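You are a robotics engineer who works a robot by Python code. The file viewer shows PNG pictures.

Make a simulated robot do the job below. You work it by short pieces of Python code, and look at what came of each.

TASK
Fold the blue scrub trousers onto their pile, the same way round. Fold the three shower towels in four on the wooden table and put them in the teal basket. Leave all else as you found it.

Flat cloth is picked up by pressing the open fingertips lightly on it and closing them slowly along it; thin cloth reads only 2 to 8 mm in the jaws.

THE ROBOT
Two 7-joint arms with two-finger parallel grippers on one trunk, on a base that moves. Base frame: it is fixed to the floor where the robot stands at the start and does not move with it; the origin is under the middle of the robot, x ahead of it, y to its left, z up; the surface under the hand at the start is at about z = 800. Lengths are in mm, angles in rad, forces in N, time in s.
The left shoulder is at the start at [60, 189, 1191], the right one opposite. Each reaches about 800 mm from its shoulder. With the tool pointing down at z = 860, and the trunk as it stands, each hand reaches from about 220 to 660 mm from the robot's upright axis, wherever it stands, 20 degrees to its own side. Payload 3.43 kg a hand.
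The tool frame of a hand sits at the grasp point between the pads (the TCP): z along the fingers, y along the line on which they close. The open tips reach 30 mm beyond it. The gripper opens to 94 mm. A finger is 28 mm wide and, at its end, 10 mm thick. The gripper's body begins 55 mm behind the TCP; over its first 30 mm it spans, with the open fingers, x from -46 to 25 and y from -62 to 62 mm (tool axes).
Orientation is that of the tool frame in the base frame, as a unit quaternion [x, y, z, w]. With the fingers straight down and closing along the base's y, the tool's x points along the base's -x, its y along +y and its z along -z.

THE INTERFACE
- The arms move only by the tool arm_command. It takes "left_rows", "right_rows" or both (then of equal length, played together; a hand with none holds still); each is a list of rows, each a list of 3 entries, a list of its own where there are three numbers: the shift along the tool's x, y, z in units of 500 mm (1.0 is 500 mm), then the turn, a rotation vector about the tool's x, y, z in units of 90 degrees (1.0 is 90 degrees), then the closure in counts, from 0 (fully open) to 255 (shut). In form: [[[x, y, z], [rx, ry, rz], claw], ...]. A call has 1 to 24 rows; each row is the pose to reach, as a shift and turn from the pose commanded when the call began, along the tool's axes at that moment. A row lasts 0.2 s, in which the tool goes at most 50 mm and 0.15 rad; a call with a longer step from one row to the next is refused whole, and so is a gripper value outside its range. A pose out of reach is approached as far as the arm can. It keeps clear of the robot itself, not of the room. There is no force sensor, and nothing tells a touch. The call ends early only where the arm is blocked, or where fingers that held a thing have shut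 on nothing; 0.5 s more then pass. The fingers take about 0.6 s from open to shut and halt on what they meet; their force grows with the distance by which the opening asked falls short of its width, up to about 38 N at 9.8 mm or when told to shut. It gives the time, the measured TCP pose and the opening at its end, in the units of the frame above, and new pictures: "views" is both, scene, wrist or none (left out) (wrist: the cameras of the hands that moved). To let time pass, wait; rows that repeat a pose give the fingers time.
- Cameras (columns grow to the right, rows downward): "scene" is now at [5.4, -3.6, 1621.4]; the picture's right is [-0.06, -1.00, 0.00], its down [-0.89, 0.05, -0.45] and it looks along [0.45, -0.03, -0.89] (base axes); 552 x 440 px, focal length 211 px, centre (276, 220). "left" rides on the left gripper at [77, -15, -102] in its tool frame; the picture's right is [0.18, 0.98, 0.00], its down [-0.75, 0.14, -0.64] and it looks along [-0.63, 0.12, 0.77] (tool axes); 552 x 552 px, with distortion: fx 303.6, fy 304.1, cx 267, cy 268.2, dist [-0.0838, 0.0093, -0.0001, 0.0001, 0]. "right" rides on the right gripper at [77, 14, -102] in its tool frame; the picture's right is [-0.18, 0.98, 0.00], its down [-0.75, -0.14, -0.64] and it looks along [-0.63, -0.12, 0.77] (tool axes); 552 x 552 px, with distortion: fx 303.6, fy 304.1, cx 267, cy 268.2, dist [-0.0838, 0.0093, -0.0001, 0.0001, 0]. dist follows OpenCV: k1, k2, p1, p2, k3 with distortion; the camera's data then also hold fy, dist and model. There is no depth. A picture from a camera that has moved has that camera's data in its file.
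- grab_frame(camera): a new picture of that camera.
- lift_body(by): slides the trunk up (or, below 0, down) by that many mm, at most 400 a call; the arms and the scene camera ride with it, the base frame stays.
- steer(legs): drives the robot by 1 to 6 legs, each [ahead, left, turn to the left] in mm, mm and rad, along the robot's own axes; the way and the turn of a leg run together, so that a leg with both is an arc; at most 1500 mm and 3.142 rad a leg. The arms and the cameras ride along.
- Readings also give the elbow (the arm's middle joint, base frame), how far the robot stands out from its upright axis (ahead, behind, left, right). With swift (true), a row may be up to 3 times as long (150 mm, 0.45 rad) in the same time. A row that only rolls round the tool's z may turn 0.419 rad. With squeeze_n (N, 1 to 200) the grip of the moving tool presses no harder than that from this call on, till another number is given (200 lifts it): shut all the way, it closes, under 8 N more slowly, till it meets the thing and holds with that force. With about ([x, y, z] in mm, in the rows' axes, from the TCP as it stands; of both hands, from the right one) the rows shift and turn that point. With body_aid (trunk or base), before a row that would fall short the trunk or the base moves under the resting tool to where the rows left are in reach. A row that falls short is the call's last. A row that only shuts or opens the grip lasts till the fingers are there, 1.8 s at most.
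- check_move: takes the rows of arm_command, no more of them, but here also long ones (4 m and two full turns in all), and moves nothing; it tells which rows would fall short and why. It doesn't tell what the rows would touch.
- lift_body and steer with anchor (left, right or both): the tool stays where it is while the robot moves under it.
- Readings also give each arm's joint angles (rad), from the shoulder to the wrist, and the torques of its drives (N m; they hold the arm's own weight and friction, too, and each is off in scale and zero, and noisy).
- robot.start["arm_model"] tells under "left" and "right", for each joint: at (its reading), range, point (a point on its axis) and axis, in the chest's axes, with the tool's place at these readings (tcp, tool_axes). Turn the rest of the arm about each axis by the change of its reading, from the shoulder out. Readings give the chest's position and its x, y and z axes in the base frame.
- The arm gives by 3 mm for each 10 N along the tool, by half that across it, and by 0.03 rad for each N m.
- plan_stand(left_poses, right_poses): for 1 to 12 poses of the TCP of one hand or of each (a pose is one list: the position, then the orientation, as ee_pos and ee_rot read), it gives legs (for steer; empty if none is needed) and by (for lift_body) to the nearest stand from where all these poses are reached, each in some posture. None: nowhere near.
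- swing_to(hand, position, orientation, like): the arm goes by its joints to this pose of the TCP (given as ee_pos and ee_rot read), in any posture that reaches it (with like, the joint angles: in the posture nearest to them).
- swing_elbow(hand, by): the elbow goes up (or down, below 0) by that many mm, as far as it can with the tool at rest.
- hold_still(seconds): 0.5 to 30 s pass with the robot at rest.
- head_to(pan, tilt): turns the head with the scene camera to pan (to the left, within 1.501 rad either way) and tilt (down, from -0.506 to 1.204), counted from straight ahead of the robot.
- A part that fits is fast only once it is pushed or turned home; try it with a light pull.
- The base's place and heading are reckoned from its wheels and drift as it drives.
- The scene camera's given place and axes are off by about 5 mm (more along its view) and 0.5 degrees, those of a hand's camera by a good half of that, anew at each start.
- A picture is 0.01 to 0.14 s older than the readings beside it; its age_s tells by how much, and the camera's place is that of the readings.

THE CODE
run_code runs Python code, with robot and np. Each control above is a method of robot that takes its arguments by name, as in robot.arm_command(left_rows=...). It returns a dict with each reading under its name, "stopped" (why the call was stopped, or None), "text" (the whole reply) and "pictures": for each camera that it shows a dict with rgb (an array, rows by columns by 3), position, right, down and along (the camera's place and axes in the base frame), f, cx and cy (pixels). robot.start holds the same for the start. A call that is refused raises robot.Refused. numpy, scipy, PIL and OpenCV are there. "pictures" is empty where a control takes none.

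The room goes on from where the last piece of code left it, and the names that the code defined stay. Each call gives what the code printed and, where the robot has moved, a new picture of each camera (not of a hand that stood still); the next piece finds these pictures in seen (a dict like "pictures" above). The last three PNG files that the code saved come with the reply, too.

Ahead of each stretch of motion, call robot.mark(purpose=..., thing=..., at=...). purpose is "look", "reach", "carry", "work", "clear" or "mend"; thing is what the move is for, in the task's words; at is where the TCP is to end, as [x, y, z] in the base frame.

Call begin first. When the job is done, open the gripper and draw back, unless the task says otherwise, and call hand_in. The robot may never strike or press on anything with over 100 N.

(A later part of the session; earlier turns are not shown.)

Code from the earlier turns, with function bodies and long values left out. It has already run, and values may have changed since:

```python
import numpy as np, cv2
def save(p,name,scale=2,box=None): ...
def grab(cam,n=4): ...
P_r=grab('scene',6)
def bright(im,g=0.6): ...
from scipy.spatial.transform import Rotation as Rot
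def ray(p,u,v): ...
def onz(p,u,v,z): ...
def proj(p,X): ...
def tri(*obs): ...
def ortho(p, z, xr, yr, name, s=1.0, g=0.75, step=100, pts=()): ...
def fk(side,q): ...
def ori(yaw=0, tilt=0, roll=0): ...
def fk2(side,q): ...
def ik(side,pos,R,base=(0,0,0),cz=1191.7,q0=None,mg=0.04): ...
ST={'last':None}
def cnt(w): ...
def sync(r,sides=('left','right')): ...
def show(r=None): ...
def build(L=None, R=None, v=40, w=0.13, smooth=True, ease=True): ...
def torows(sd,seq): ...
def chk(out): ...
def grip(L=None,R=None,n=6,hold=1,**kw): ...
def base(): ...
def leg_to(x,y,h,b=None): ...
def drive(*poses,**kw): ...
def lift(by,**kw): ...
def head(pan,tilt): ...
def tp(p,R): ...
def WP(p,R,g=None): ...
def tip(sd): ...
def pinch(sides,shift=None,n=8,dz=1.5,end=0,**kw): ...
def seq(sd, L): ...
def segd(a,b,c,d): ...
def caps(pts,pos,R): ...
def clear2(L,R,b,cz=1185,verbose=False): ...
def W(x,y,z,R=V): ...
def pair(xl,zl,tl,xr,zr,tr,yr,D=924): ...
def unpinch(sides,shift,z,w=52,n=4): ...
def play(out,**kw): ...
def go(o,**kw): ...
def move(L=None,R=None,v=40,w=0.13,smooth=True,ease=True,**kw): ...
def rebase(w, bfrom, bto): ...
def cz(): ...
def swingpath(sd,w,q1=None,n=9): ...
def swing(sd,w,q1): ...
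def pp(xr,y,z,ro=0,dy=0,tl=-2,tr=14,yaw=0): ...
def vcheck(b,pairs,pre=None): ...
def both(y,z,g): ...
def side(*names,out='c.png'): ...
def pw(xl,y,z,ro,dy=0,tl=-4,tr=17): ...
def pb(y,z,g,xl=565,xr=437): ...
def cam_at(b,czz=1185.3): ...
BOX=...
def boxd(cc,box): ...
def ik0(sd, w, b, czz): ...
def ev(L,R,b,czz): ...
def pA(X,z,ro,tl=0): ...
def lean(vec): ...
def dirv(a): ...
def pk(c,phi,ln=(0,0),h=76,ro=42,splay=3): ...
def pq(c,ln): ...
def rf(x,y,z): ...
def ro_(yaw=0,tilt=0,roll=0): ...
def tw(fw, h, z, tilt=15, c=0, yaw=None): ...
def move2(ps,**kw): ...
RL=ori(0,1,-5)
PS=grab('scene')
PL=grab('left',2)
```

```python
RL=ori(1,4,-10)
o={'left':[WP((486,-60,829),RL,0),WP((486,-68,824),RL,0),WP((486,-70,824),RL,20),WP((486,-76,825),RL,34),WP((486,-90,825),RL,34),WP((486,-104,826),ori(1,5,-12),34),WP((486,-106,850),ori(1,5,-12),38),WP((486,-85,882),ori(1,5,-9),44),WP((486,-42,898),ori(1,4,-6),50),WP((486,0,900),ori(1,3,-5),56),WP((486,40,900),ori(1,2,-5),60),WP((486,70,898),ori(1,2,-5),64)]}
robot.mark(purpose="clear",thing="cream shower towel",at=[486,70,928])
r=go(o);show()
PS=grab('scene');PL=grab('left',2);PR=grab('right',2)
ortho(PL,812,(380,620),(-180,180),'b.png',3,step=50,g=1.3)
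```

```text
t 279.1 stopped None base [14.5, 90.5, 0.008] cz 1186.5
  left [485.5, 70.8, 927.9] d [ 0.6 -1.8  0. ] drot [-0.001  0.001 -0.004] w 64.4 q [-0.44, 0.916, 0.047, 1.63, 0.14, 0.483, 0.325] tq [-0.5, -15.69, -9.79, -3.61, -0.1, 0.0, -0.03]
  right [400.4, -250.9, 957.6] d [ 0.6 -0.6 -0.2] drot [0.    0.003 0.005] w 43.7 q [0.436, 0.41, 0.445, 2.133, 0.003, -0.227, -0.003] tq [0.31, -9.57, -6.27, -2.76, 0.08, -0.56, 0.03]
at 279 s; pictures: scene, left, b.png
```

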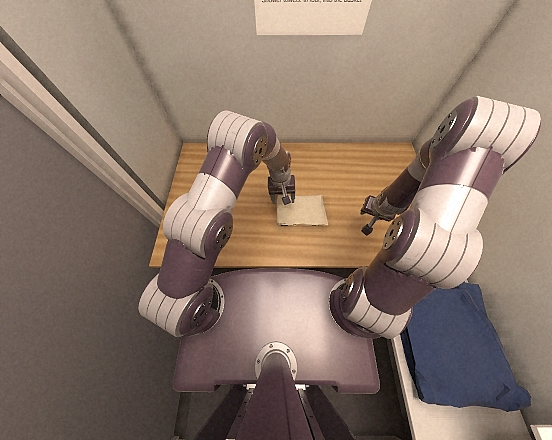

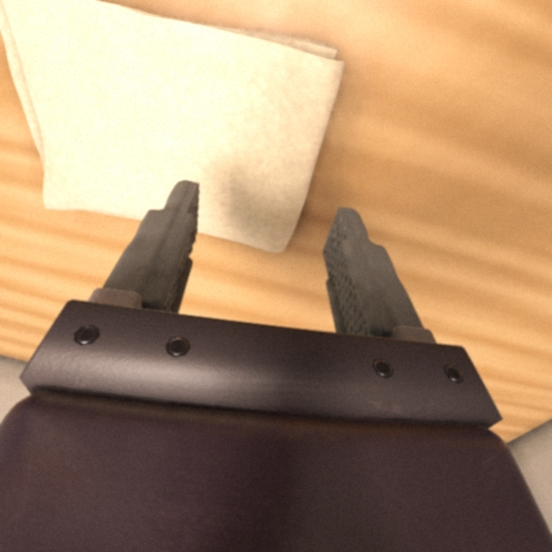

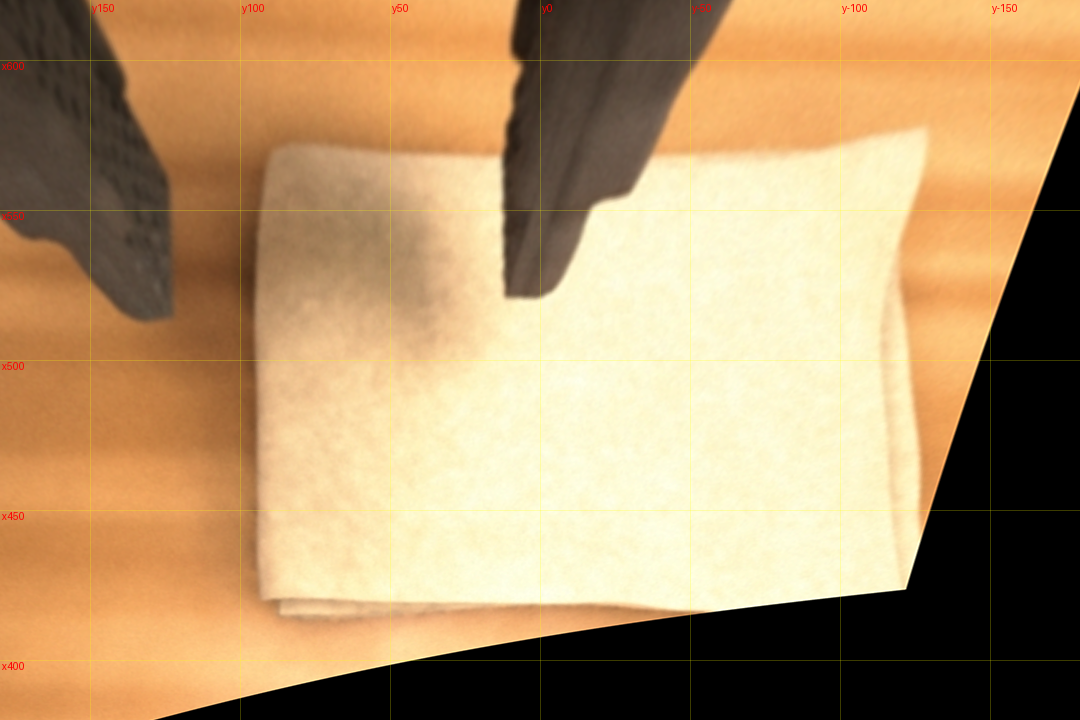

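```python
C3=cam_at((-305.9,96.0,-1.567),1186.3)
print('bin',tri((P_r,421,339),(C3,362,263)),tri((P_r,351,335),(C3,302,266)))
print('basket rim',tri((P_r,325,232),(C3,223,141)),tri((P_r,468,235),(C3,346,137)),tri((P_r,322,168),(C3,225,90)),tri((P_r,433,170),(C3,337,87)))
robot.mark(purpose="reach",thing="cream shower towel (folded)",at=[485,72,835])
RL=ori(0,20,-7)
r=move(L=[WP((492,74,850),RL,58),WP((494,71,807),RL,58)],R=[WP((370,-240,935),ori(-25,24),44),WP((335,-225,940),ori(-26,25),44)],v=24,w=0.11);show()
r=pinch(('left',),{'left':(0,-8,0)},n=7,dz=1);show()
robot.mark(purpose="carry",thing="cream shower towel (folded)",at=[-270,-490,1170])
r=move(L=[WP((480,15,900),ori(0,20,-3)),WP((450,30,1010),ori(0,21,0))],v=30);show()
PS=grab('scene');save(bright(PS['rgb'],1.0),'b.png',8,(215,145,355,240))
```

```text
bin (array([-873.2, -285. ,  252.7]), [0.2, 0.2]) (array([-485. , -278.6,  212.9]), [4.0, 4.0])
basket rim (array([-158. , -369.2, 1188.2]), [4.6, 4.6]) (array([-502. , -378.9, 1195.9]), [2.6, 2.6]) (array([-151.6, -563.2, 1219.3]), [2.7, 2.7]) (array([-512.2, -627.2, 1185.1]), [2.2, 2.2])
t 281.9 stopped None base [14.5, 90.6, 0.008] cz 1183.0
  left [484.3, 74.3, 839.4] d [ 0.5 -0.4  4.4] drot [-0.01  -0.007 -0.   ] w 57.2 q [-0.482, 0.569, 1.141, 0.993, -0.602, 0.073, 1.049] tq [-1.38, -9.17, -6.03, -1.26, -0.16, -0.12, -0.08]
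  right [323.6, -220.8, 967.5] d [-0.  -1.4  0.3] drot [-0.001  0.002  0.005] w 43.7 q [0.452, 0.22, 0.569, 2.412, 0.009, -0.494, -0.007] tq [0.69, -6.51, -5.39, -1.89, -0.08, -0.52, 0.09]
t 283.7 stopped None base [14.5, 90.6, 0.008] cz 1183.0
  left [485.1, 65.1, 842.5] d [ 1.3 -1.6  6.5] drot [-0.004 -0.007  0.001] w 14.0 q [-0.504, 0.576, 1.129, 0.979, -0.588, 0.101, 1.052] tq [-1.16, -7.82, -3.84, -0.57, -0.2, 0.24, 0.01]
  right [323.6, -221.0, 967.6] d [-0.  -1.6  0.4] drot [-0.001  0.002  0.005] w 43.7 q [0.452, 0.22, 0.569, 2.412, 0.01, -0.492, -0.007] tq [0.43, -6.76, -5.07, -1.77, 0.02, -0.55, 0.07]
t 285.7 stopped None base [14.5, 90.6, 0.008] cz 1185.0
  left [439.4, 29.6, 1038.2] d [ 0.2 -0.4  0.2] drot [-0.001  0.    -0.004] w 12.8 q [-0.705, 0.094, 0.92, 1.346, -0.459, 0.539, 1.063] tq [-0.19, -11.38, -10.35, -4.56, -0.38, -0.09, 0.01]
  right [324.1, -221.2, 967.5] d [ 0.5 -1.8  0.3] drot [-0.001  0.002  0.005] w 43.7 q [0.452, 0.208, 0.599, 2.393, 0.01, -0.492, -0.007] tq [0.42, -7.04, -5.09, -1.7, 0.05, -0.62, 0.06]
at 288 s; pictures: scene, right, left, b.png
```

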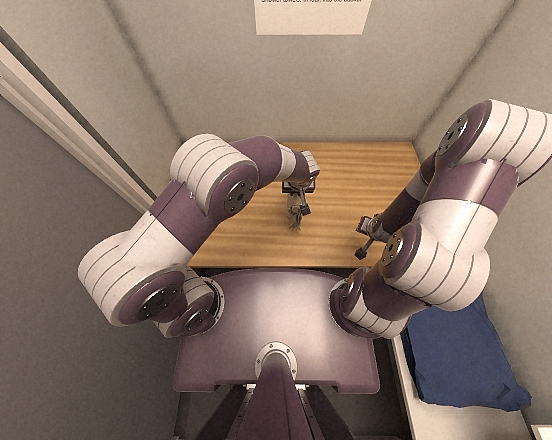

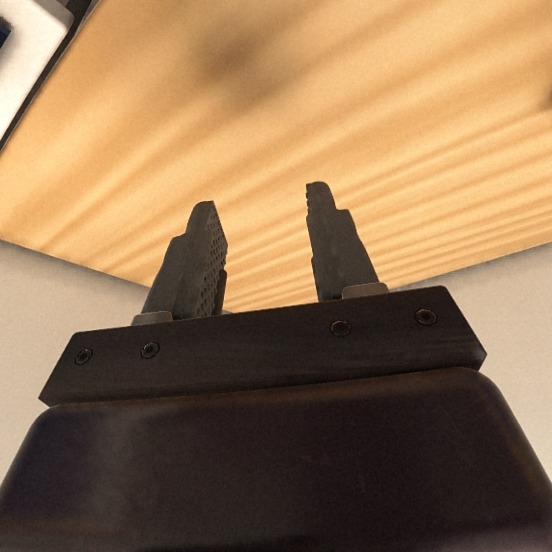

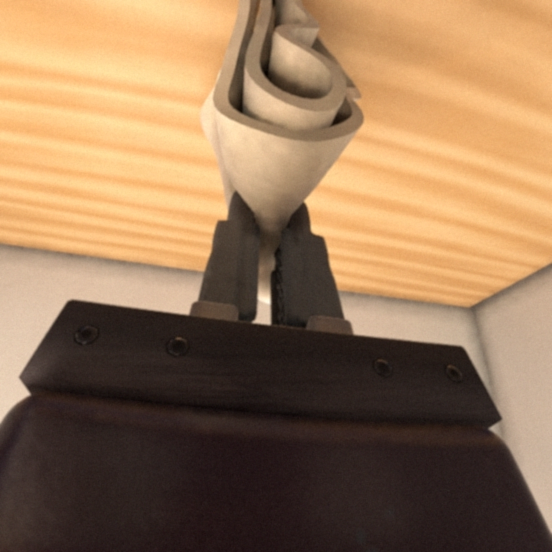

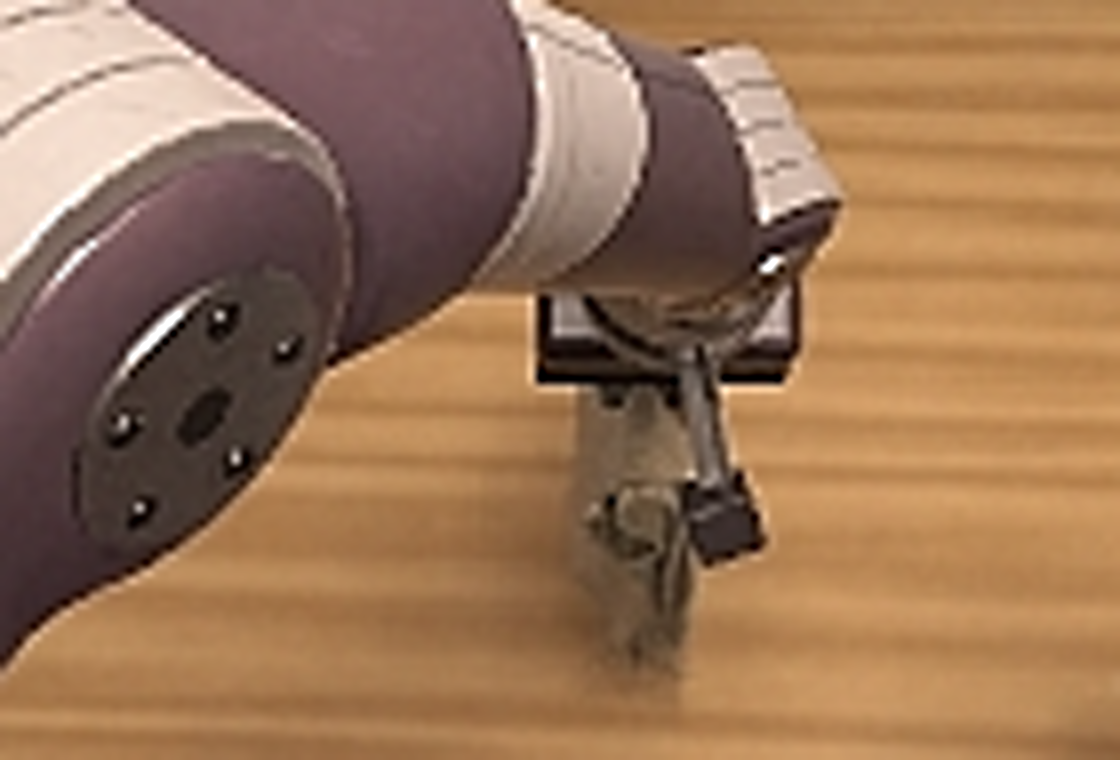

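```python
for b in[(-500,-5,-90),(-460,-5,-90)]:
    bb=(b[0],b[1],np.radians(b[2]))
    for X,Y,z,tl in[(-440,-380,1395,22),(-440,-490,1385,22),(-440,-490,1385,28),(-430,-490,1320,22),(-280,-490,1150,18)]:
        w=WP((X,Y,z),ori(-90,tl));q,e,pts=ik0('left',w,bb,1412);print(b,X,Y,z,tl,round(e),q.round(2),round(boxd(caps(pts,w[0],w[1])[:6],BOX['basket'])))
```

```text
(-500, -5, -90) -440 -380 1395 22 0 [-0.51 -0.19  0.24  2.07 -0.29  0.71  0.7 ] 247
(-500, -5, -90) -440 -490 1385 22 0 [-0.36  0.13  0.23  1.73 -0.21  0.71  0.5 ] 247
(-500, -5, -90) -440 -490 1385 28 0 [-0.39  0.06  0.28  1.8  -0.33  0.57  0.63] 247
(-500, -5, -90) -430 -490 1320 22 0 [-0.34  0.17  0.33  1.8  -0.26  0.5   0.55] 189
(-500, -5, -90) -280 -490 1150 18 0 [ 0.09  0.37  0.7   1.66  0.25  0.11 -0.33] 22
(-460, -5, -90) -440 -380 1395 22 0 [-0.64 -0.12  0.24  1.99 -0.33  0.74  0.85] 247
(-460, -5, -90) -440 -490 1385 22 0 [-0.46  0.18  0.22  1.66 -0.25  0.75  0.62] 247
(-460, -5, -90) -440 -490 1385 28 0 [-0.49  0.11  0.27  1.74 -0.39  0.62  0.76] 247
(-460, -5, -90) -430 -490 1320 22 0 [-0.44  0.21  0.33  1.73 -0.31  0.54  0.68] 189
(-460, -5, -90) -280 -490 1150 18 0 [-0.02  0.43  0.57  1.75 -0.1   0.07  0.12] 22
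at 288 s; pictures: none, as the robot has not moved
```

```python
BOX['basket']=([-515,-620,1120],[-145,-365,1200])
BOX['back']=([-1500,-900,0],[-960,900,3000]);BOX['left']=([-1500,595,0],[1500,900,3000]);BOX['front']=([912,-900,0],[1500,900,3000])
def pathclear(poses,hang=None,keys=('shelf','basket','wall','back','left','front')):
    r=ST['last'];b=base().copy();C=[]
    for sd in('left','right'):
        p,Rr,pts=fk2(sd,np.array(r[sd+'_joint angles']));R_=Rot.from_matrix(Rr);C+=caps(pts+[0,0,cz()],p+[0,0,cz()],R_)
        if hang and sd in hang:
            t=p+[0,0,cz()]+30*Rr[:,2];C.append((t,t-[0,0,hang[sd][0]],hang[sd][1]))
    res={k:1e9 for k in keys}
    for P in poses:
        a,l,dh=leg_to(*P,b=b)
        for s_ in np.linspace(0,1,12):
            th=dh*s_;A=np.eye(2)*s_ if abs(dh)<1e-4 else np.array([[np.sin(th),-(1-np.cos(th))],[1-np.cos(th),np.sin(th)]])/dh
            d=Rot.from_euler('z',b[2]).apply([*(A@[a,l]),0])+[b[0],b[1],0];Rb=Rot.from_euler('z',b[2]+th)
            cc=[(Rb.apply(c[0])+d,Rb.apply(c[1])+d,c[2]) for c in C]
            for k in keys: res[k]=min(res[k],boxd(cc,BOX[k]))
        b=np.array(P,float)
    return {k:round(v) for k,v in res.items()}
r=move(L=[WP(rf(385,45,1172),ro_(0,22))],v=35)
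r=lift(225);show()
legs=[(-300,225,np.radians(-25)),(-480,10,np.radians(-90))]
pc=pathclear(legs);print(pc)
if min(pc.values())>25:
    r=drive(*legs);show()
    PS=grab('scene');PL=grab('left',2);save(PS,'a.png',4,(100,130,400,330))
```

```text
t 295.0 stopped None base [14.5, 90.6, 0.008] cz 1412.9
  left [387.5, 138.5, 1424.4] d [0. 0. 0.] drot [0. 0. 0.] w 12.8 q [-0.534, -0.305, 0.527, 1.841, -0.283, 0.764, 0.709] tq [0.15, -6.71, -8.66, -5.36, -0.35, -0.27, 0.01]
  right [324.2, -220.6, 1192.0] d [0. 0. 0.] drot [0. 0. 0.] w 43.7 q [0.449, 0.194, 0.637, 2.367, 0.012, -0.492, -0.007] tq [0.69, -7.16, -4.95, -1.42, -0.08, -0.66, 0.04]
{'shelf': 36, 'basket': 1, 'wall': 232, 'back': 117, 'left': 115, 'front': 502}
at 295 s; pictures: scene, right, left
```

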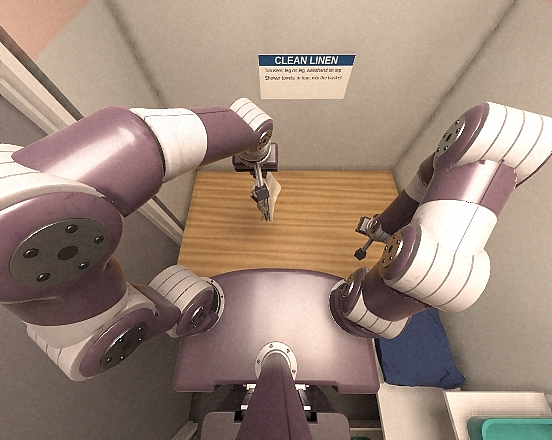

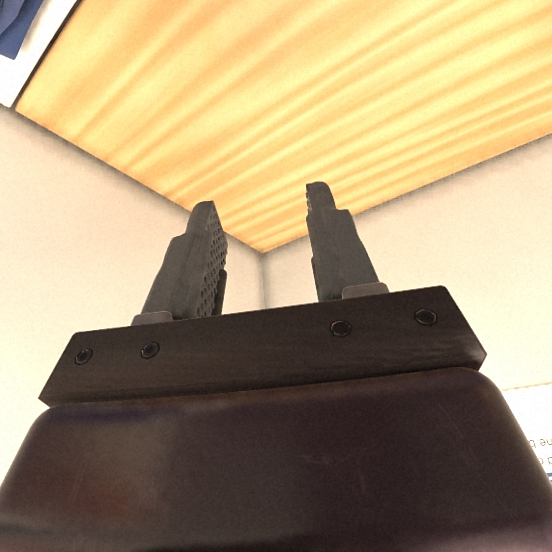

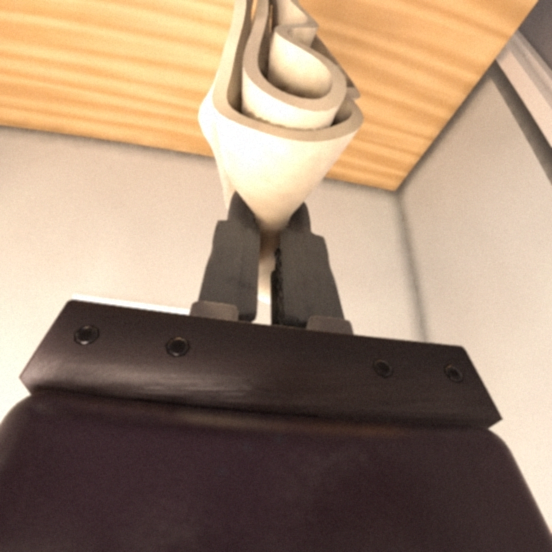

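```python
best=None
for mid in[(-400,220,-45),(-440,200,-55),(-460,180,-65),(-420,240,-50)]:
    legs=[(mid[0],mid[1],np.radians(mid[2])),(-480,10,np.radians(-90))];pc=pathclear(legs);print(mid,pc)
    if best is None or min(pc.values())>best[0]: best=(min(pc.values()),legs)
if best[0]>30:
    r=drive(*best[1]);show()
    PS=grab('scene');PL=grab('left',2);save(PS,'a.png',4,(100,130,400,330))
```

```text
(-400, 220, -45) {'shelf': 61, 'basket': 59, 'wall': 232, 'back': 117, 'left': 167, 'front': 502}
(-440, 200, -55) {'shelf': 40, 'basket': 19, 'wall': 232, 'back': 117, 'left': 218, 'front': 502}
(-460, 180, -65) {'shelf': 36, 'basket': -15, 'wall': 230, 'back': 117, 'left': 221, 'front': 502}
(-420, 240, -50) {'shelf': 62, 'basket': 58, 'wall': 232, 'back': 117, 'left': 162, 'front': 502}
t 300.4 stopped None base [-478.1, 6.0, -1.551] cz 1412.9
  left [-416.9, -365.2, 1425.2] d [0. 0. 0.] drot [0. 0. 0.] w 11.9 q [-0.532, -0.305, 0.525, 1.84, -0.279, 0.768, 0.707] tq [-0.2, -6.22, -8.26, -5.11, -0.34, -0.53, -0.22]
  right [-777.8, -308.1, 1192.8] d [0. 0. 0.] drot [0. 0. 0.] w 43.7 q [0.45, 0.192, 0.637, 2.368, 0.01, -0.49, -0.007] tq [0.18, -6.89, -5.1, -1.73, 0.07, -0.68, 0.04]
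at 304 s; pictures: scene, right, left, a.png
```

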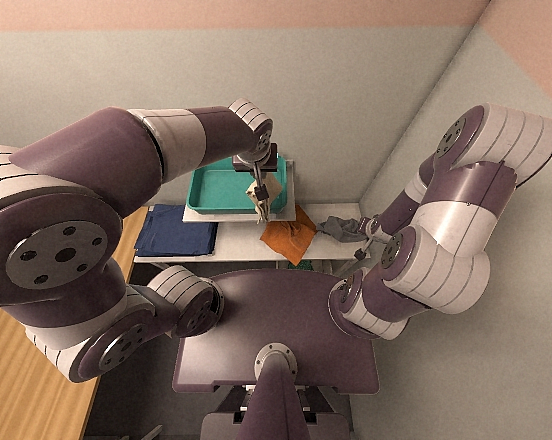

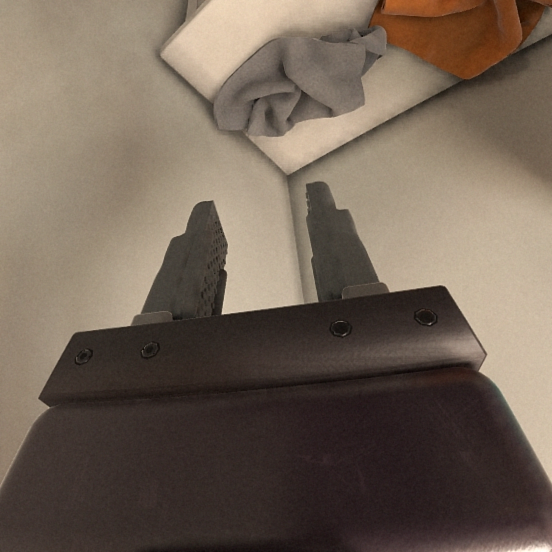

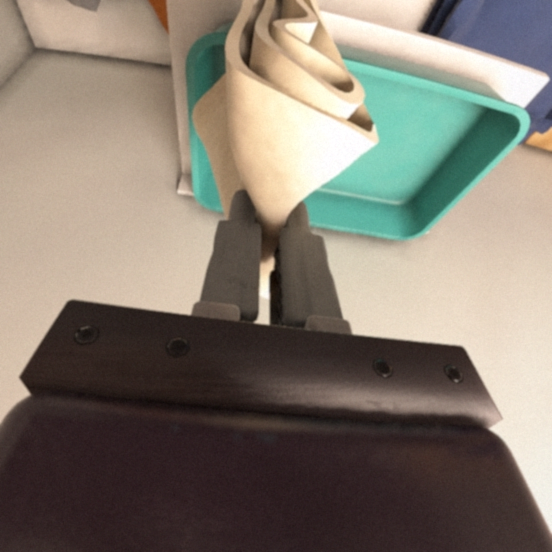

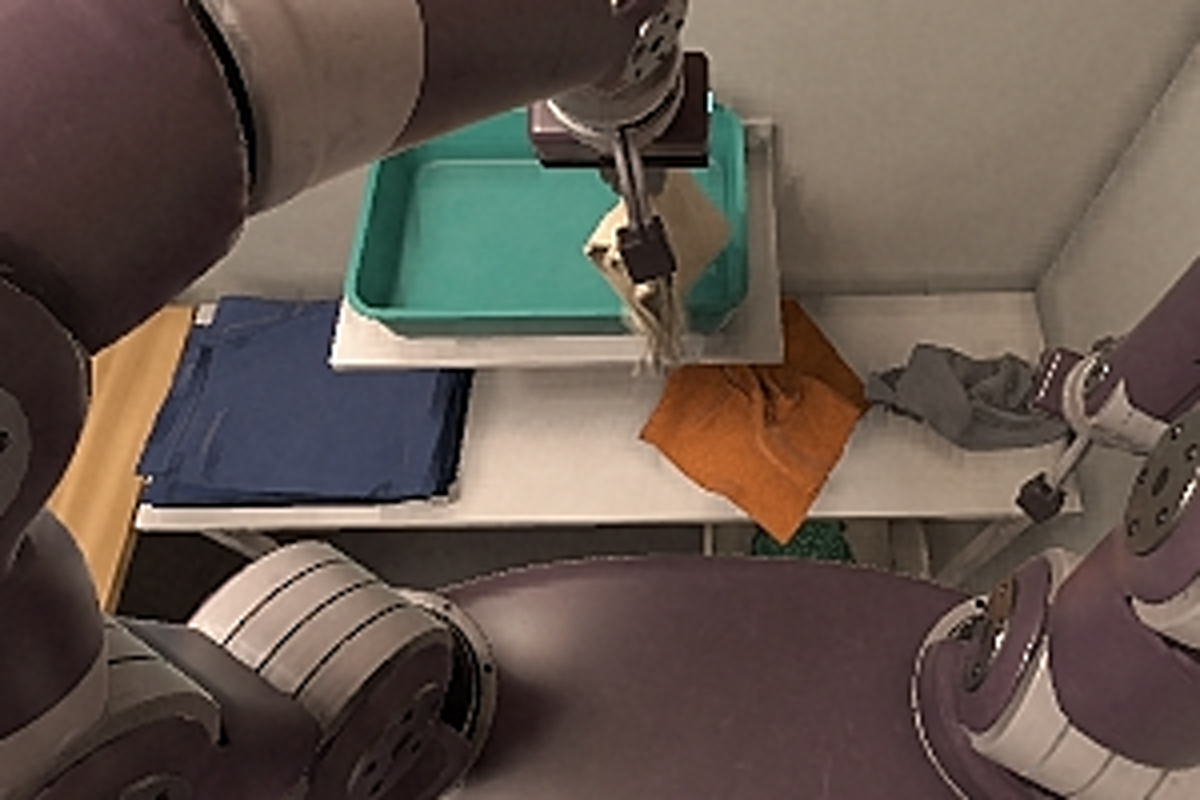

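```python
print(tri((PL,524,113),(PS,187.3,207.3)),tri((PL,548,75),(PS,183,221.3)),tri((PL,178,193),(PS,293.5,160)),tri((PL,413,204),(PS,204,170.5)))
ortho(PS,1195,(-580,-80),(-680,-300),'t1.png',1.8,step=50,g=0.9);ortho(PL,1195,(-580,-80),(-680,-300),'t2.png',1.8,step=50,g=0.9);side('t1.png','t2.png')
ortho(PS,1125,(-580,-80),(-680,-300),'t1.png',1.8,step=50,g=0.9);ortho(PL,1125,(-580,-80),(-680,-300),'t2.png',1.8,step=50,g=0.9);side('t1.png','t2.png',out='b.png')
```

```text
(array([-135.8, -390.4, 1167.2]), [3.0, 3.0]) (array([-103.5, -361.2, 1113.7]), [6.0, 6.0]) (array([-528.1, -629.5, 1172.3]), [8.9, 8.9]) (array([-174.9, -552.3, 1181.2]), [1.7, 1.7])
at 304 s; pictures: c.png, b.png
```

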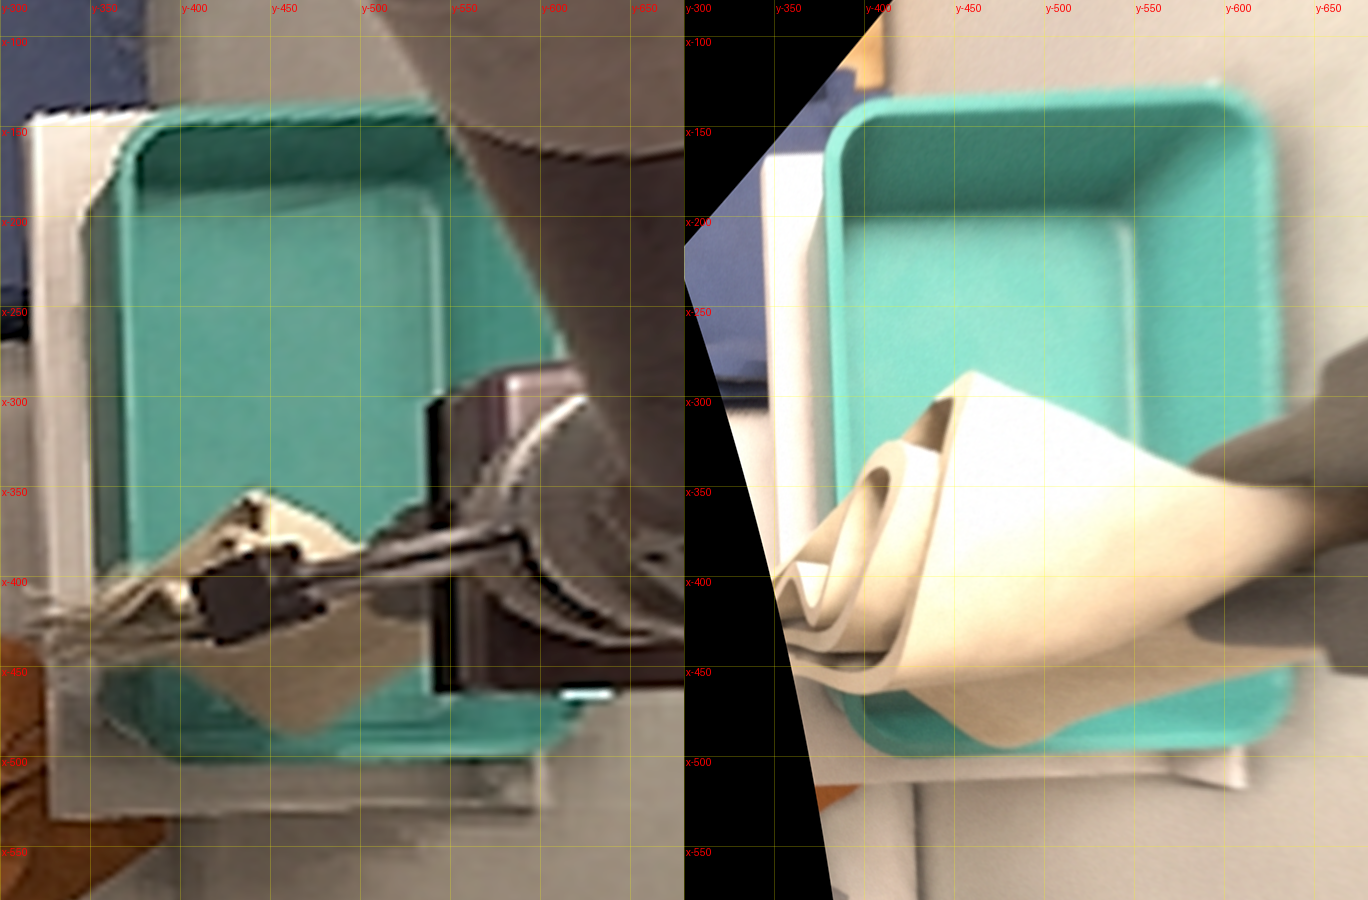

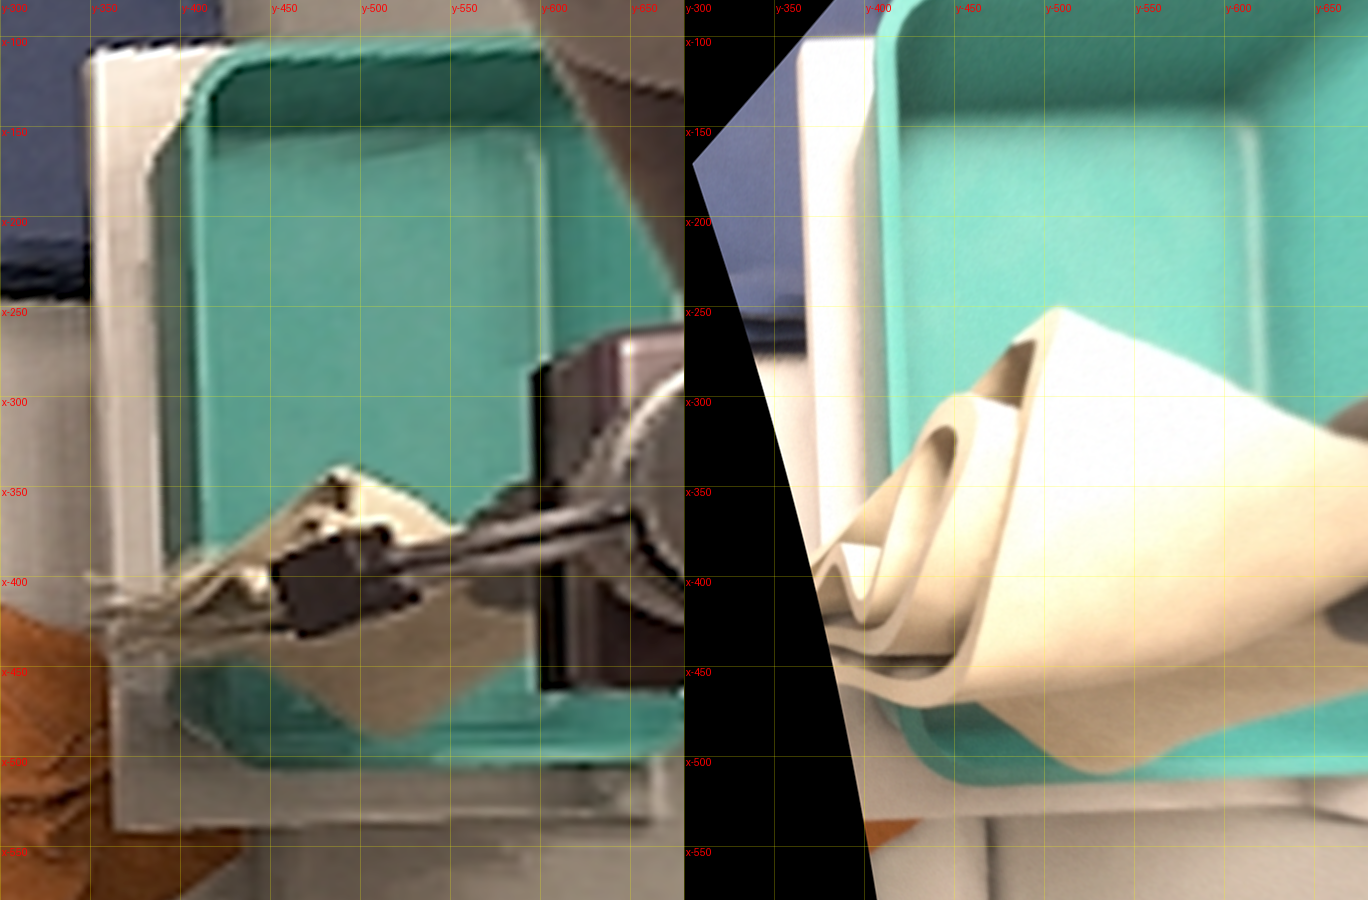

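```python
r=move(L=[WP((-408,-410,1430),ori(-89,25)),WP((-405,-492,1420),ori(-89,25))],v=25);show()
PS=grab('scene');PL=grab('left',2);save(PS,'a.png',6,(170,110,330,250))
```

```text
t 305.4 stopped None base [-478.2, 5.9, -1.551] cz 1416.1
  left [-405.7, -480.3, 1447.8] d [-0.5 -1.   0.6] drot [-0.001 -0.003  0.001] w 11.9 q [-0.365, 0.026, 0.408, 1.525, -0.218, 0.78, 0.483] tq [-0.36, -10.9, -9.6, -5.4, -0.35, -0.54, -0.2]
  right [-778.6, -308.5, 1192.3] d [-0.8 -0.4 -0.5] drot [-0.001 -0.002  0.002] w 43.7 q [0.45, 0.173, 0.682, 2.339, 0.012, -0.487, -0.007] tq [0.42, -6.57, -5.32, -1.75, -0.02, -0.59, 0.08]
at 307 s; pictures: scene, left, a.png
```

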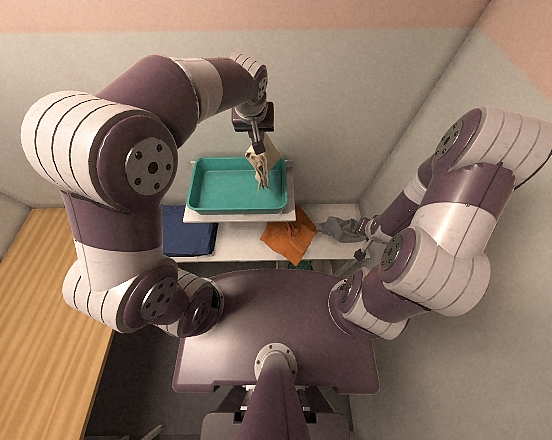

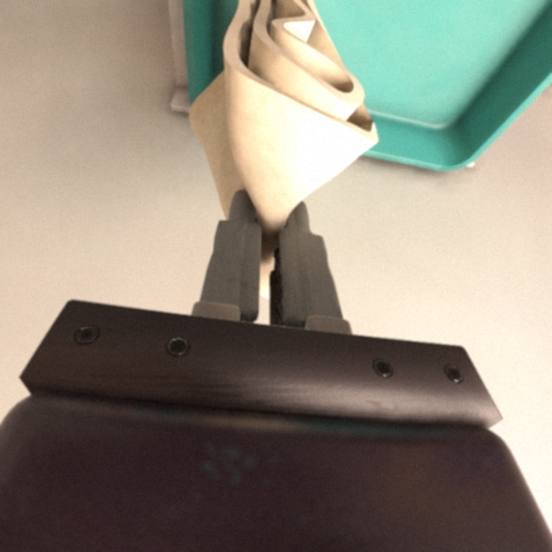

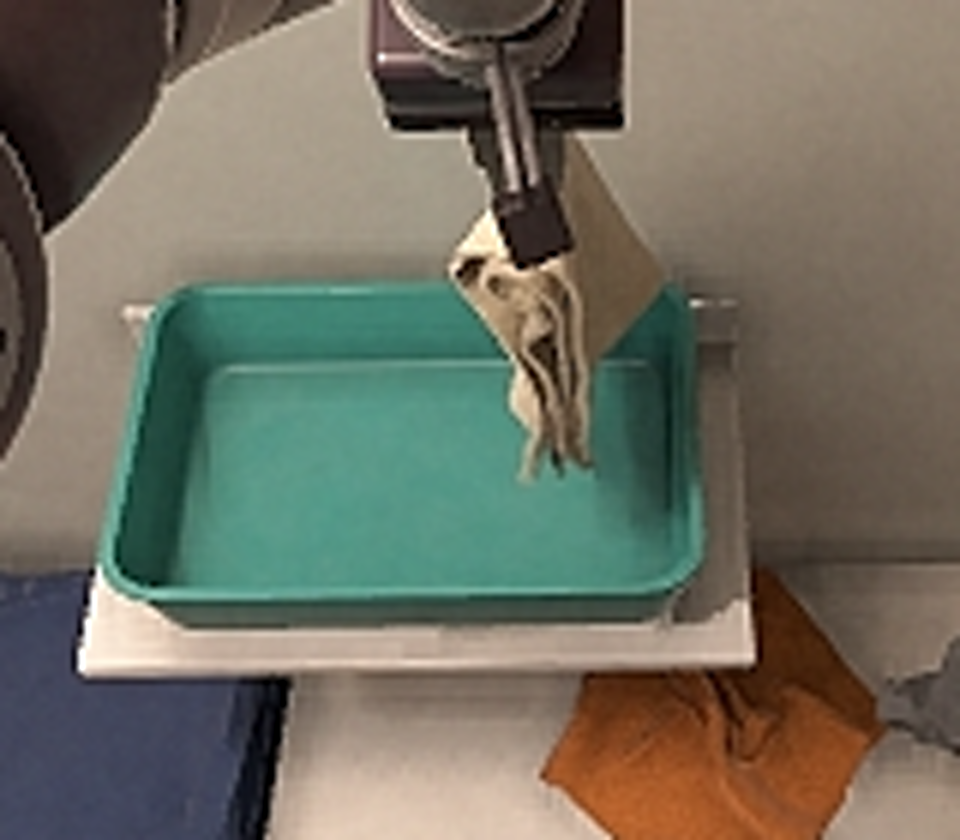

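```python
print(tri((PS,281.3,157),(PL,189,110)))
robot.mark(purpose="carry",thing="cream shower towel (into the teal basket)",at=[-255,-495,1175])
r=move(L=[WP((-408,-500,1345),ori(-80,22)),WP((-385,-502,1295),ori(-80,21)),WP((-315,-502,1215),ori(-84,19)),WP((-262,-501,1158),ori(-88,17,-3))],v=24,w=0.1);show()
PS=grab('scene');PL=grab('left',2);save(PS,'a.png',6,(170,110,330,250))
```

```text
(array([-483.9, -593.7, 1224.3]), [2.6, 2.6])
t 310.7 stopped None base [-478.2, 5.9, -1.551] cz 1416.1
  left [-262.2, -492.5, 1187.3] d [-1.5 -0.3  0.7] drot [-0.002 -0.002  0.005] w 11.9 q [0.058, 0.412, 0.696, 1.522, 0.281, 0.225, -0.311] tq [-0.41, -12.9, -9.49, -3.16, -0.22, -0.19, -0.12]
  right [-778.4, -309.0, 1192.3] d [-0.6 -0.9 -0.5] drot [-0.001 -0.002  0.002] w 43.7 q [0.45, 0.173, 0.682, 2.339, 0.012, -0.487, -0.007] tq [0.38, -6.62, -5.33, -1.79, 0.0, -0.58, 0.08]
at 311 s; pictures: scene, left, a.png
```

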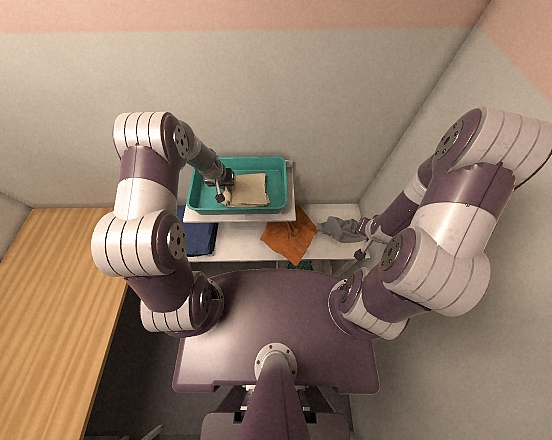

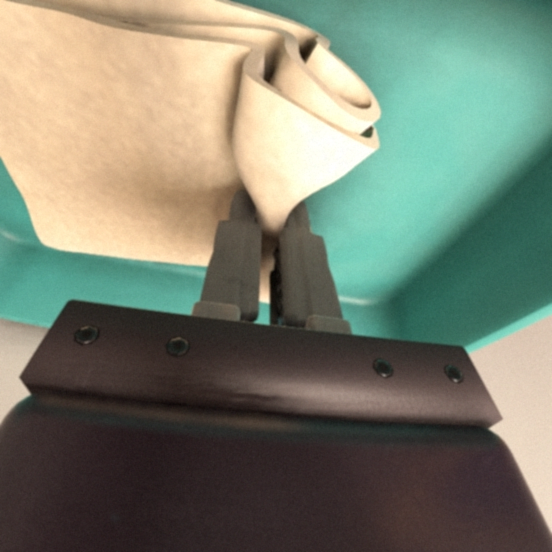

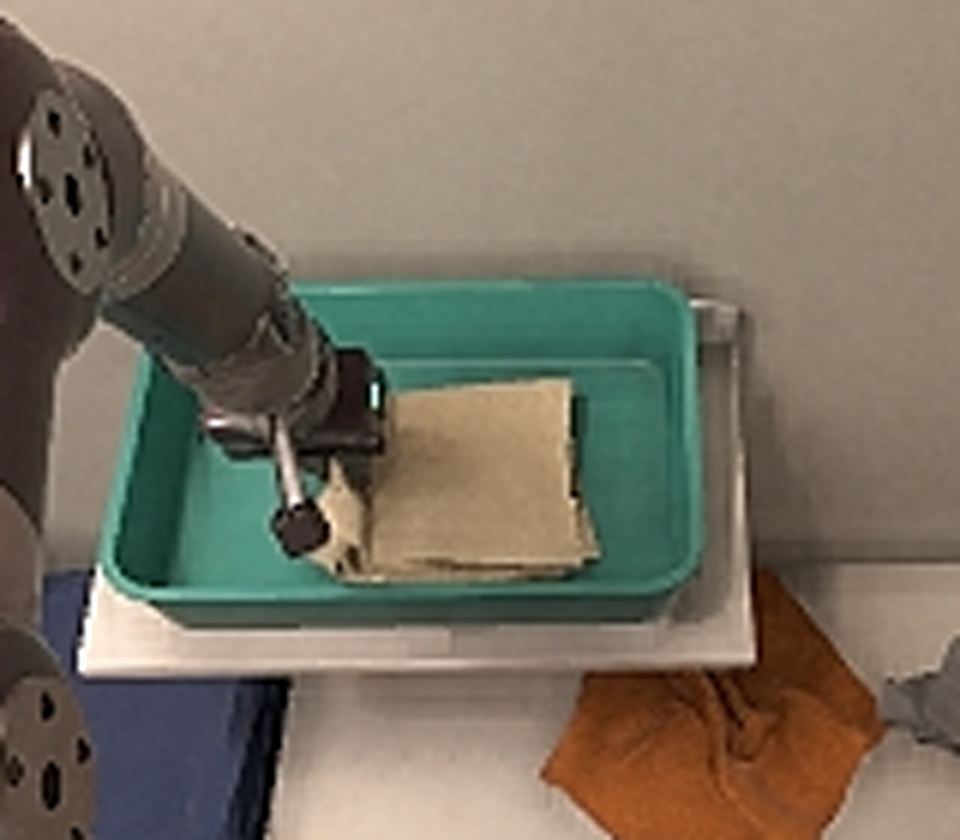

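```python
robot.mark(purpose="clear",thing="cream shower towel (in the teal basket)",at=[-270,-400,1310])
RL=ori(-88,16,-3)
o={'left':[WP((-254,-501,1150),RL,0),WP((-246,-501,1149),RL,28),WP((-236,-501,1149),RL,48),WP((-222,-501,1150),RL,50),WP((-218,-500,1172),RL,50),WP((-228,-496,1210),ori(-88,17,-1),48),WP((-245,-485,1250),ori(-89,18,0),46),WP((-262,-460,1278),ori(-90,19,0),44)]}
r=go(o);show()
PS=grab('scene');PL=grab('left',2);PR=grab('right',2)
ortho(PL,1140,(-500,-120),(-640,-370),'a.png',2.5,step=50,g=1.2)
ortho(PS,810,(-1000,-350),(-700,-220),'b.png',1.8,step=50,g=0.8)
```

```text
t 312.9 stopped None base [-478.2, 5.9, -1.551] cz 1416.1
  left [-263.7, -450.7, 1307.7] d [-1.7 -0.5  1.3] drot [-0.004 -0.    -0.001] w 45.2 q [0.042, 0.045, 0.599, 1.773, 0.054, 0.391, -0.11] tq [-0.13, -9.37, -9.08, -4.45, -0.02, -0.4, -0.05]
  right [-778.6, -308.0, 1192.5] d [-0.8  0.1 -0.3] drot [-0.001 -0.002  0.002] w 43.7 q [0.45, 0.173, 0.682, 2.339, 0.012, -0.487, -0.007] tq [0.68, -6.98, -5.26, -1.68, -0.09, -0.67, 0.12]
at 313 s; pictures: scene, left, a.png, b.png
```

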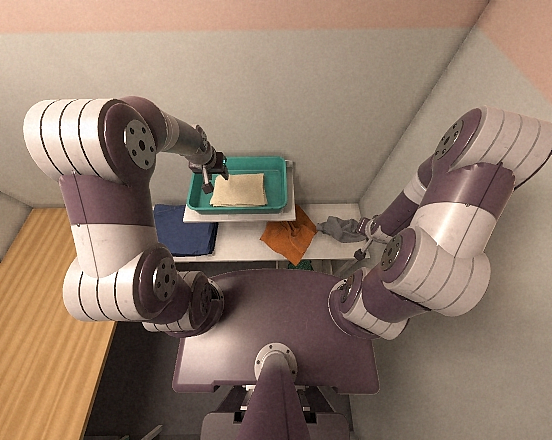

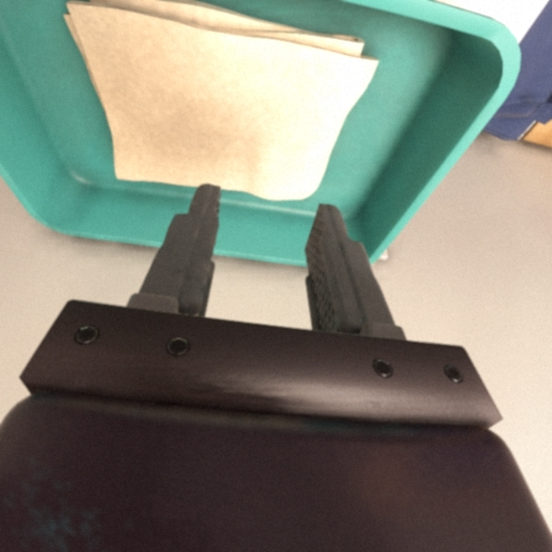

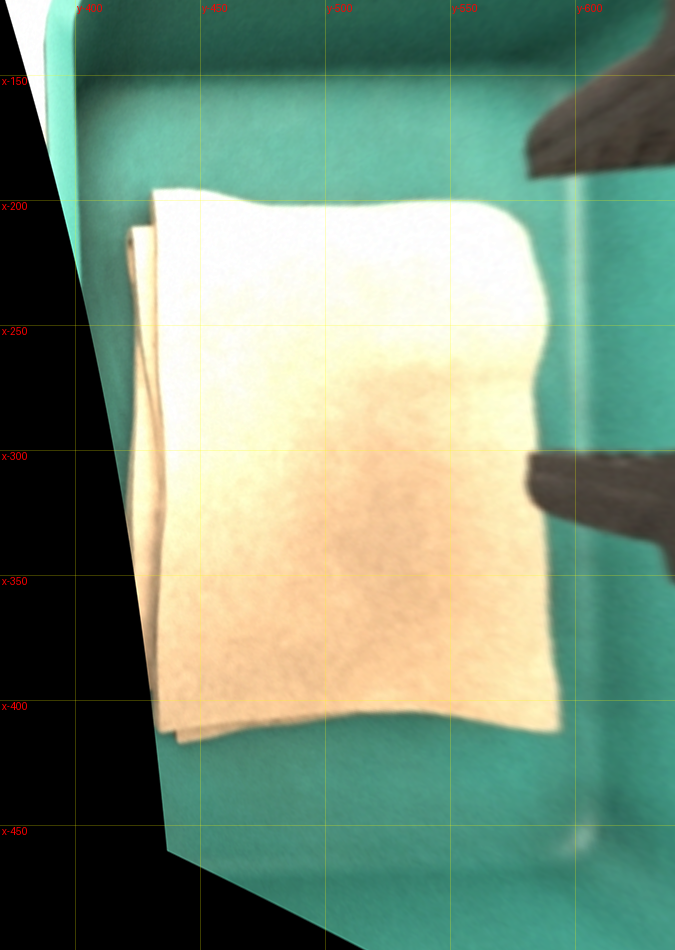

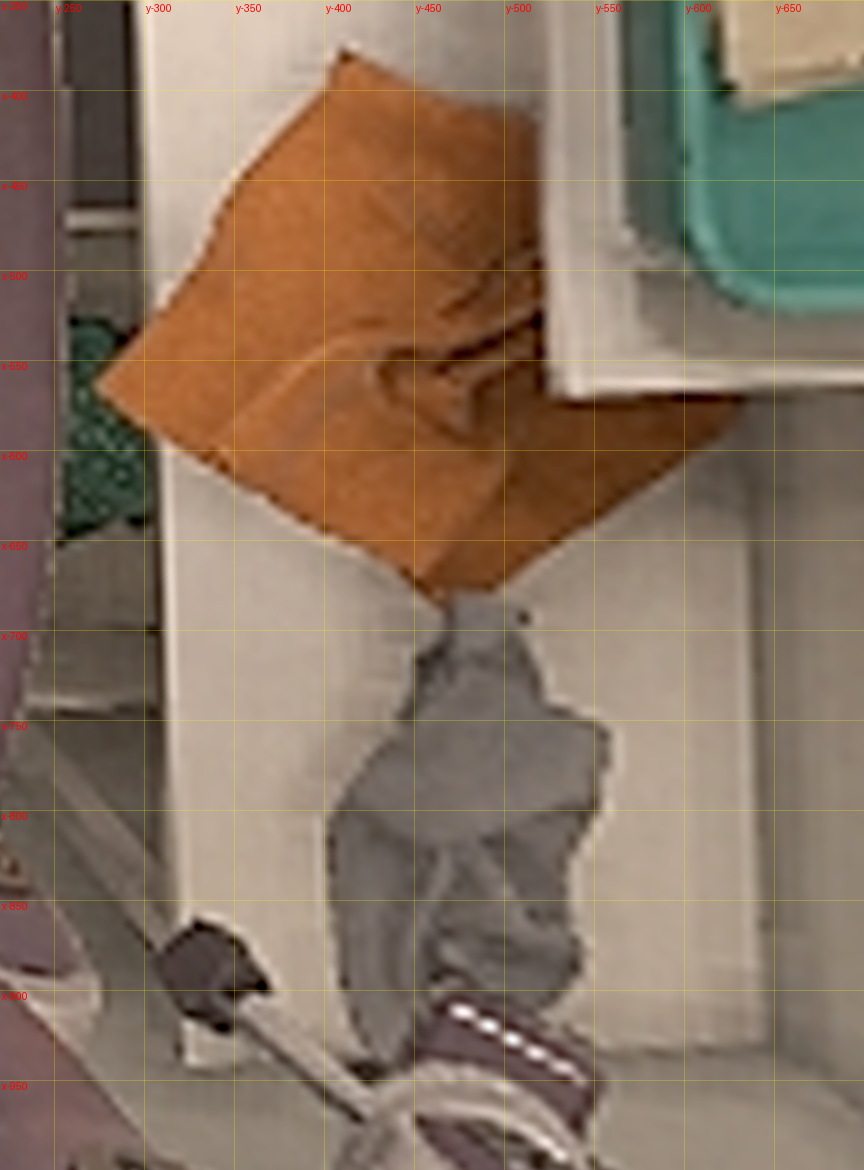

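```python
robot.mark(purpose="reach",thing="orange shower towel",at=[-565,-290,835])
r=drive((-520,105,np.radians(-88)))
ps=[tw(355,125,1175,22)]
r=move(L=[ps[0][0]+()],R=[ps[0][1]],v=38,w=0.12)
pc=pathclear([tuple(base())]);print(pc)
r=lift(-225);show()
PS=grab('scene');PL=grab('left',3);PR=grab('right',3)
save(bright(PL['rgb'][::-1,::-1],0.8),'a.png',3,(200,250,552,552));save(bright(PR['rgb'][::-1,::-1],0.8),'b.png',3,(0,250,450,552))
```

```text
{'shelf': 116, 'basket': 110, 'wall': 356, 'back': 185, 'left': 429, 'front': 1162}
t 320.5 stopped None base [-518.4, 105.9, -1.535] cz 1193.7
  left [-378.4, -233.2, 978.6] d [0. 0. 0.] drot [0. 0. 0.] w 45.2 q [-0.223, -0.278, 1.176, 1.95, 0.099, -0.091, -0.087] tq [-0.31, -5.74, -8.25, -2.87, -0.12, -0.54, -0.01]
  right [-633.4, -242.0, 978.8] d [0. 0. 0.] drot [0. 0. 0.] w 43.7 q [-0.208, 0.152, 0.644, 2.288, -0.007, -0.326, 0.002] tq [0.42, -6.49, -5.42, -2.61, 0.02, -0.6, 0.06]
at 321 s; pictures: scene, right, left, a.png, b.png
```

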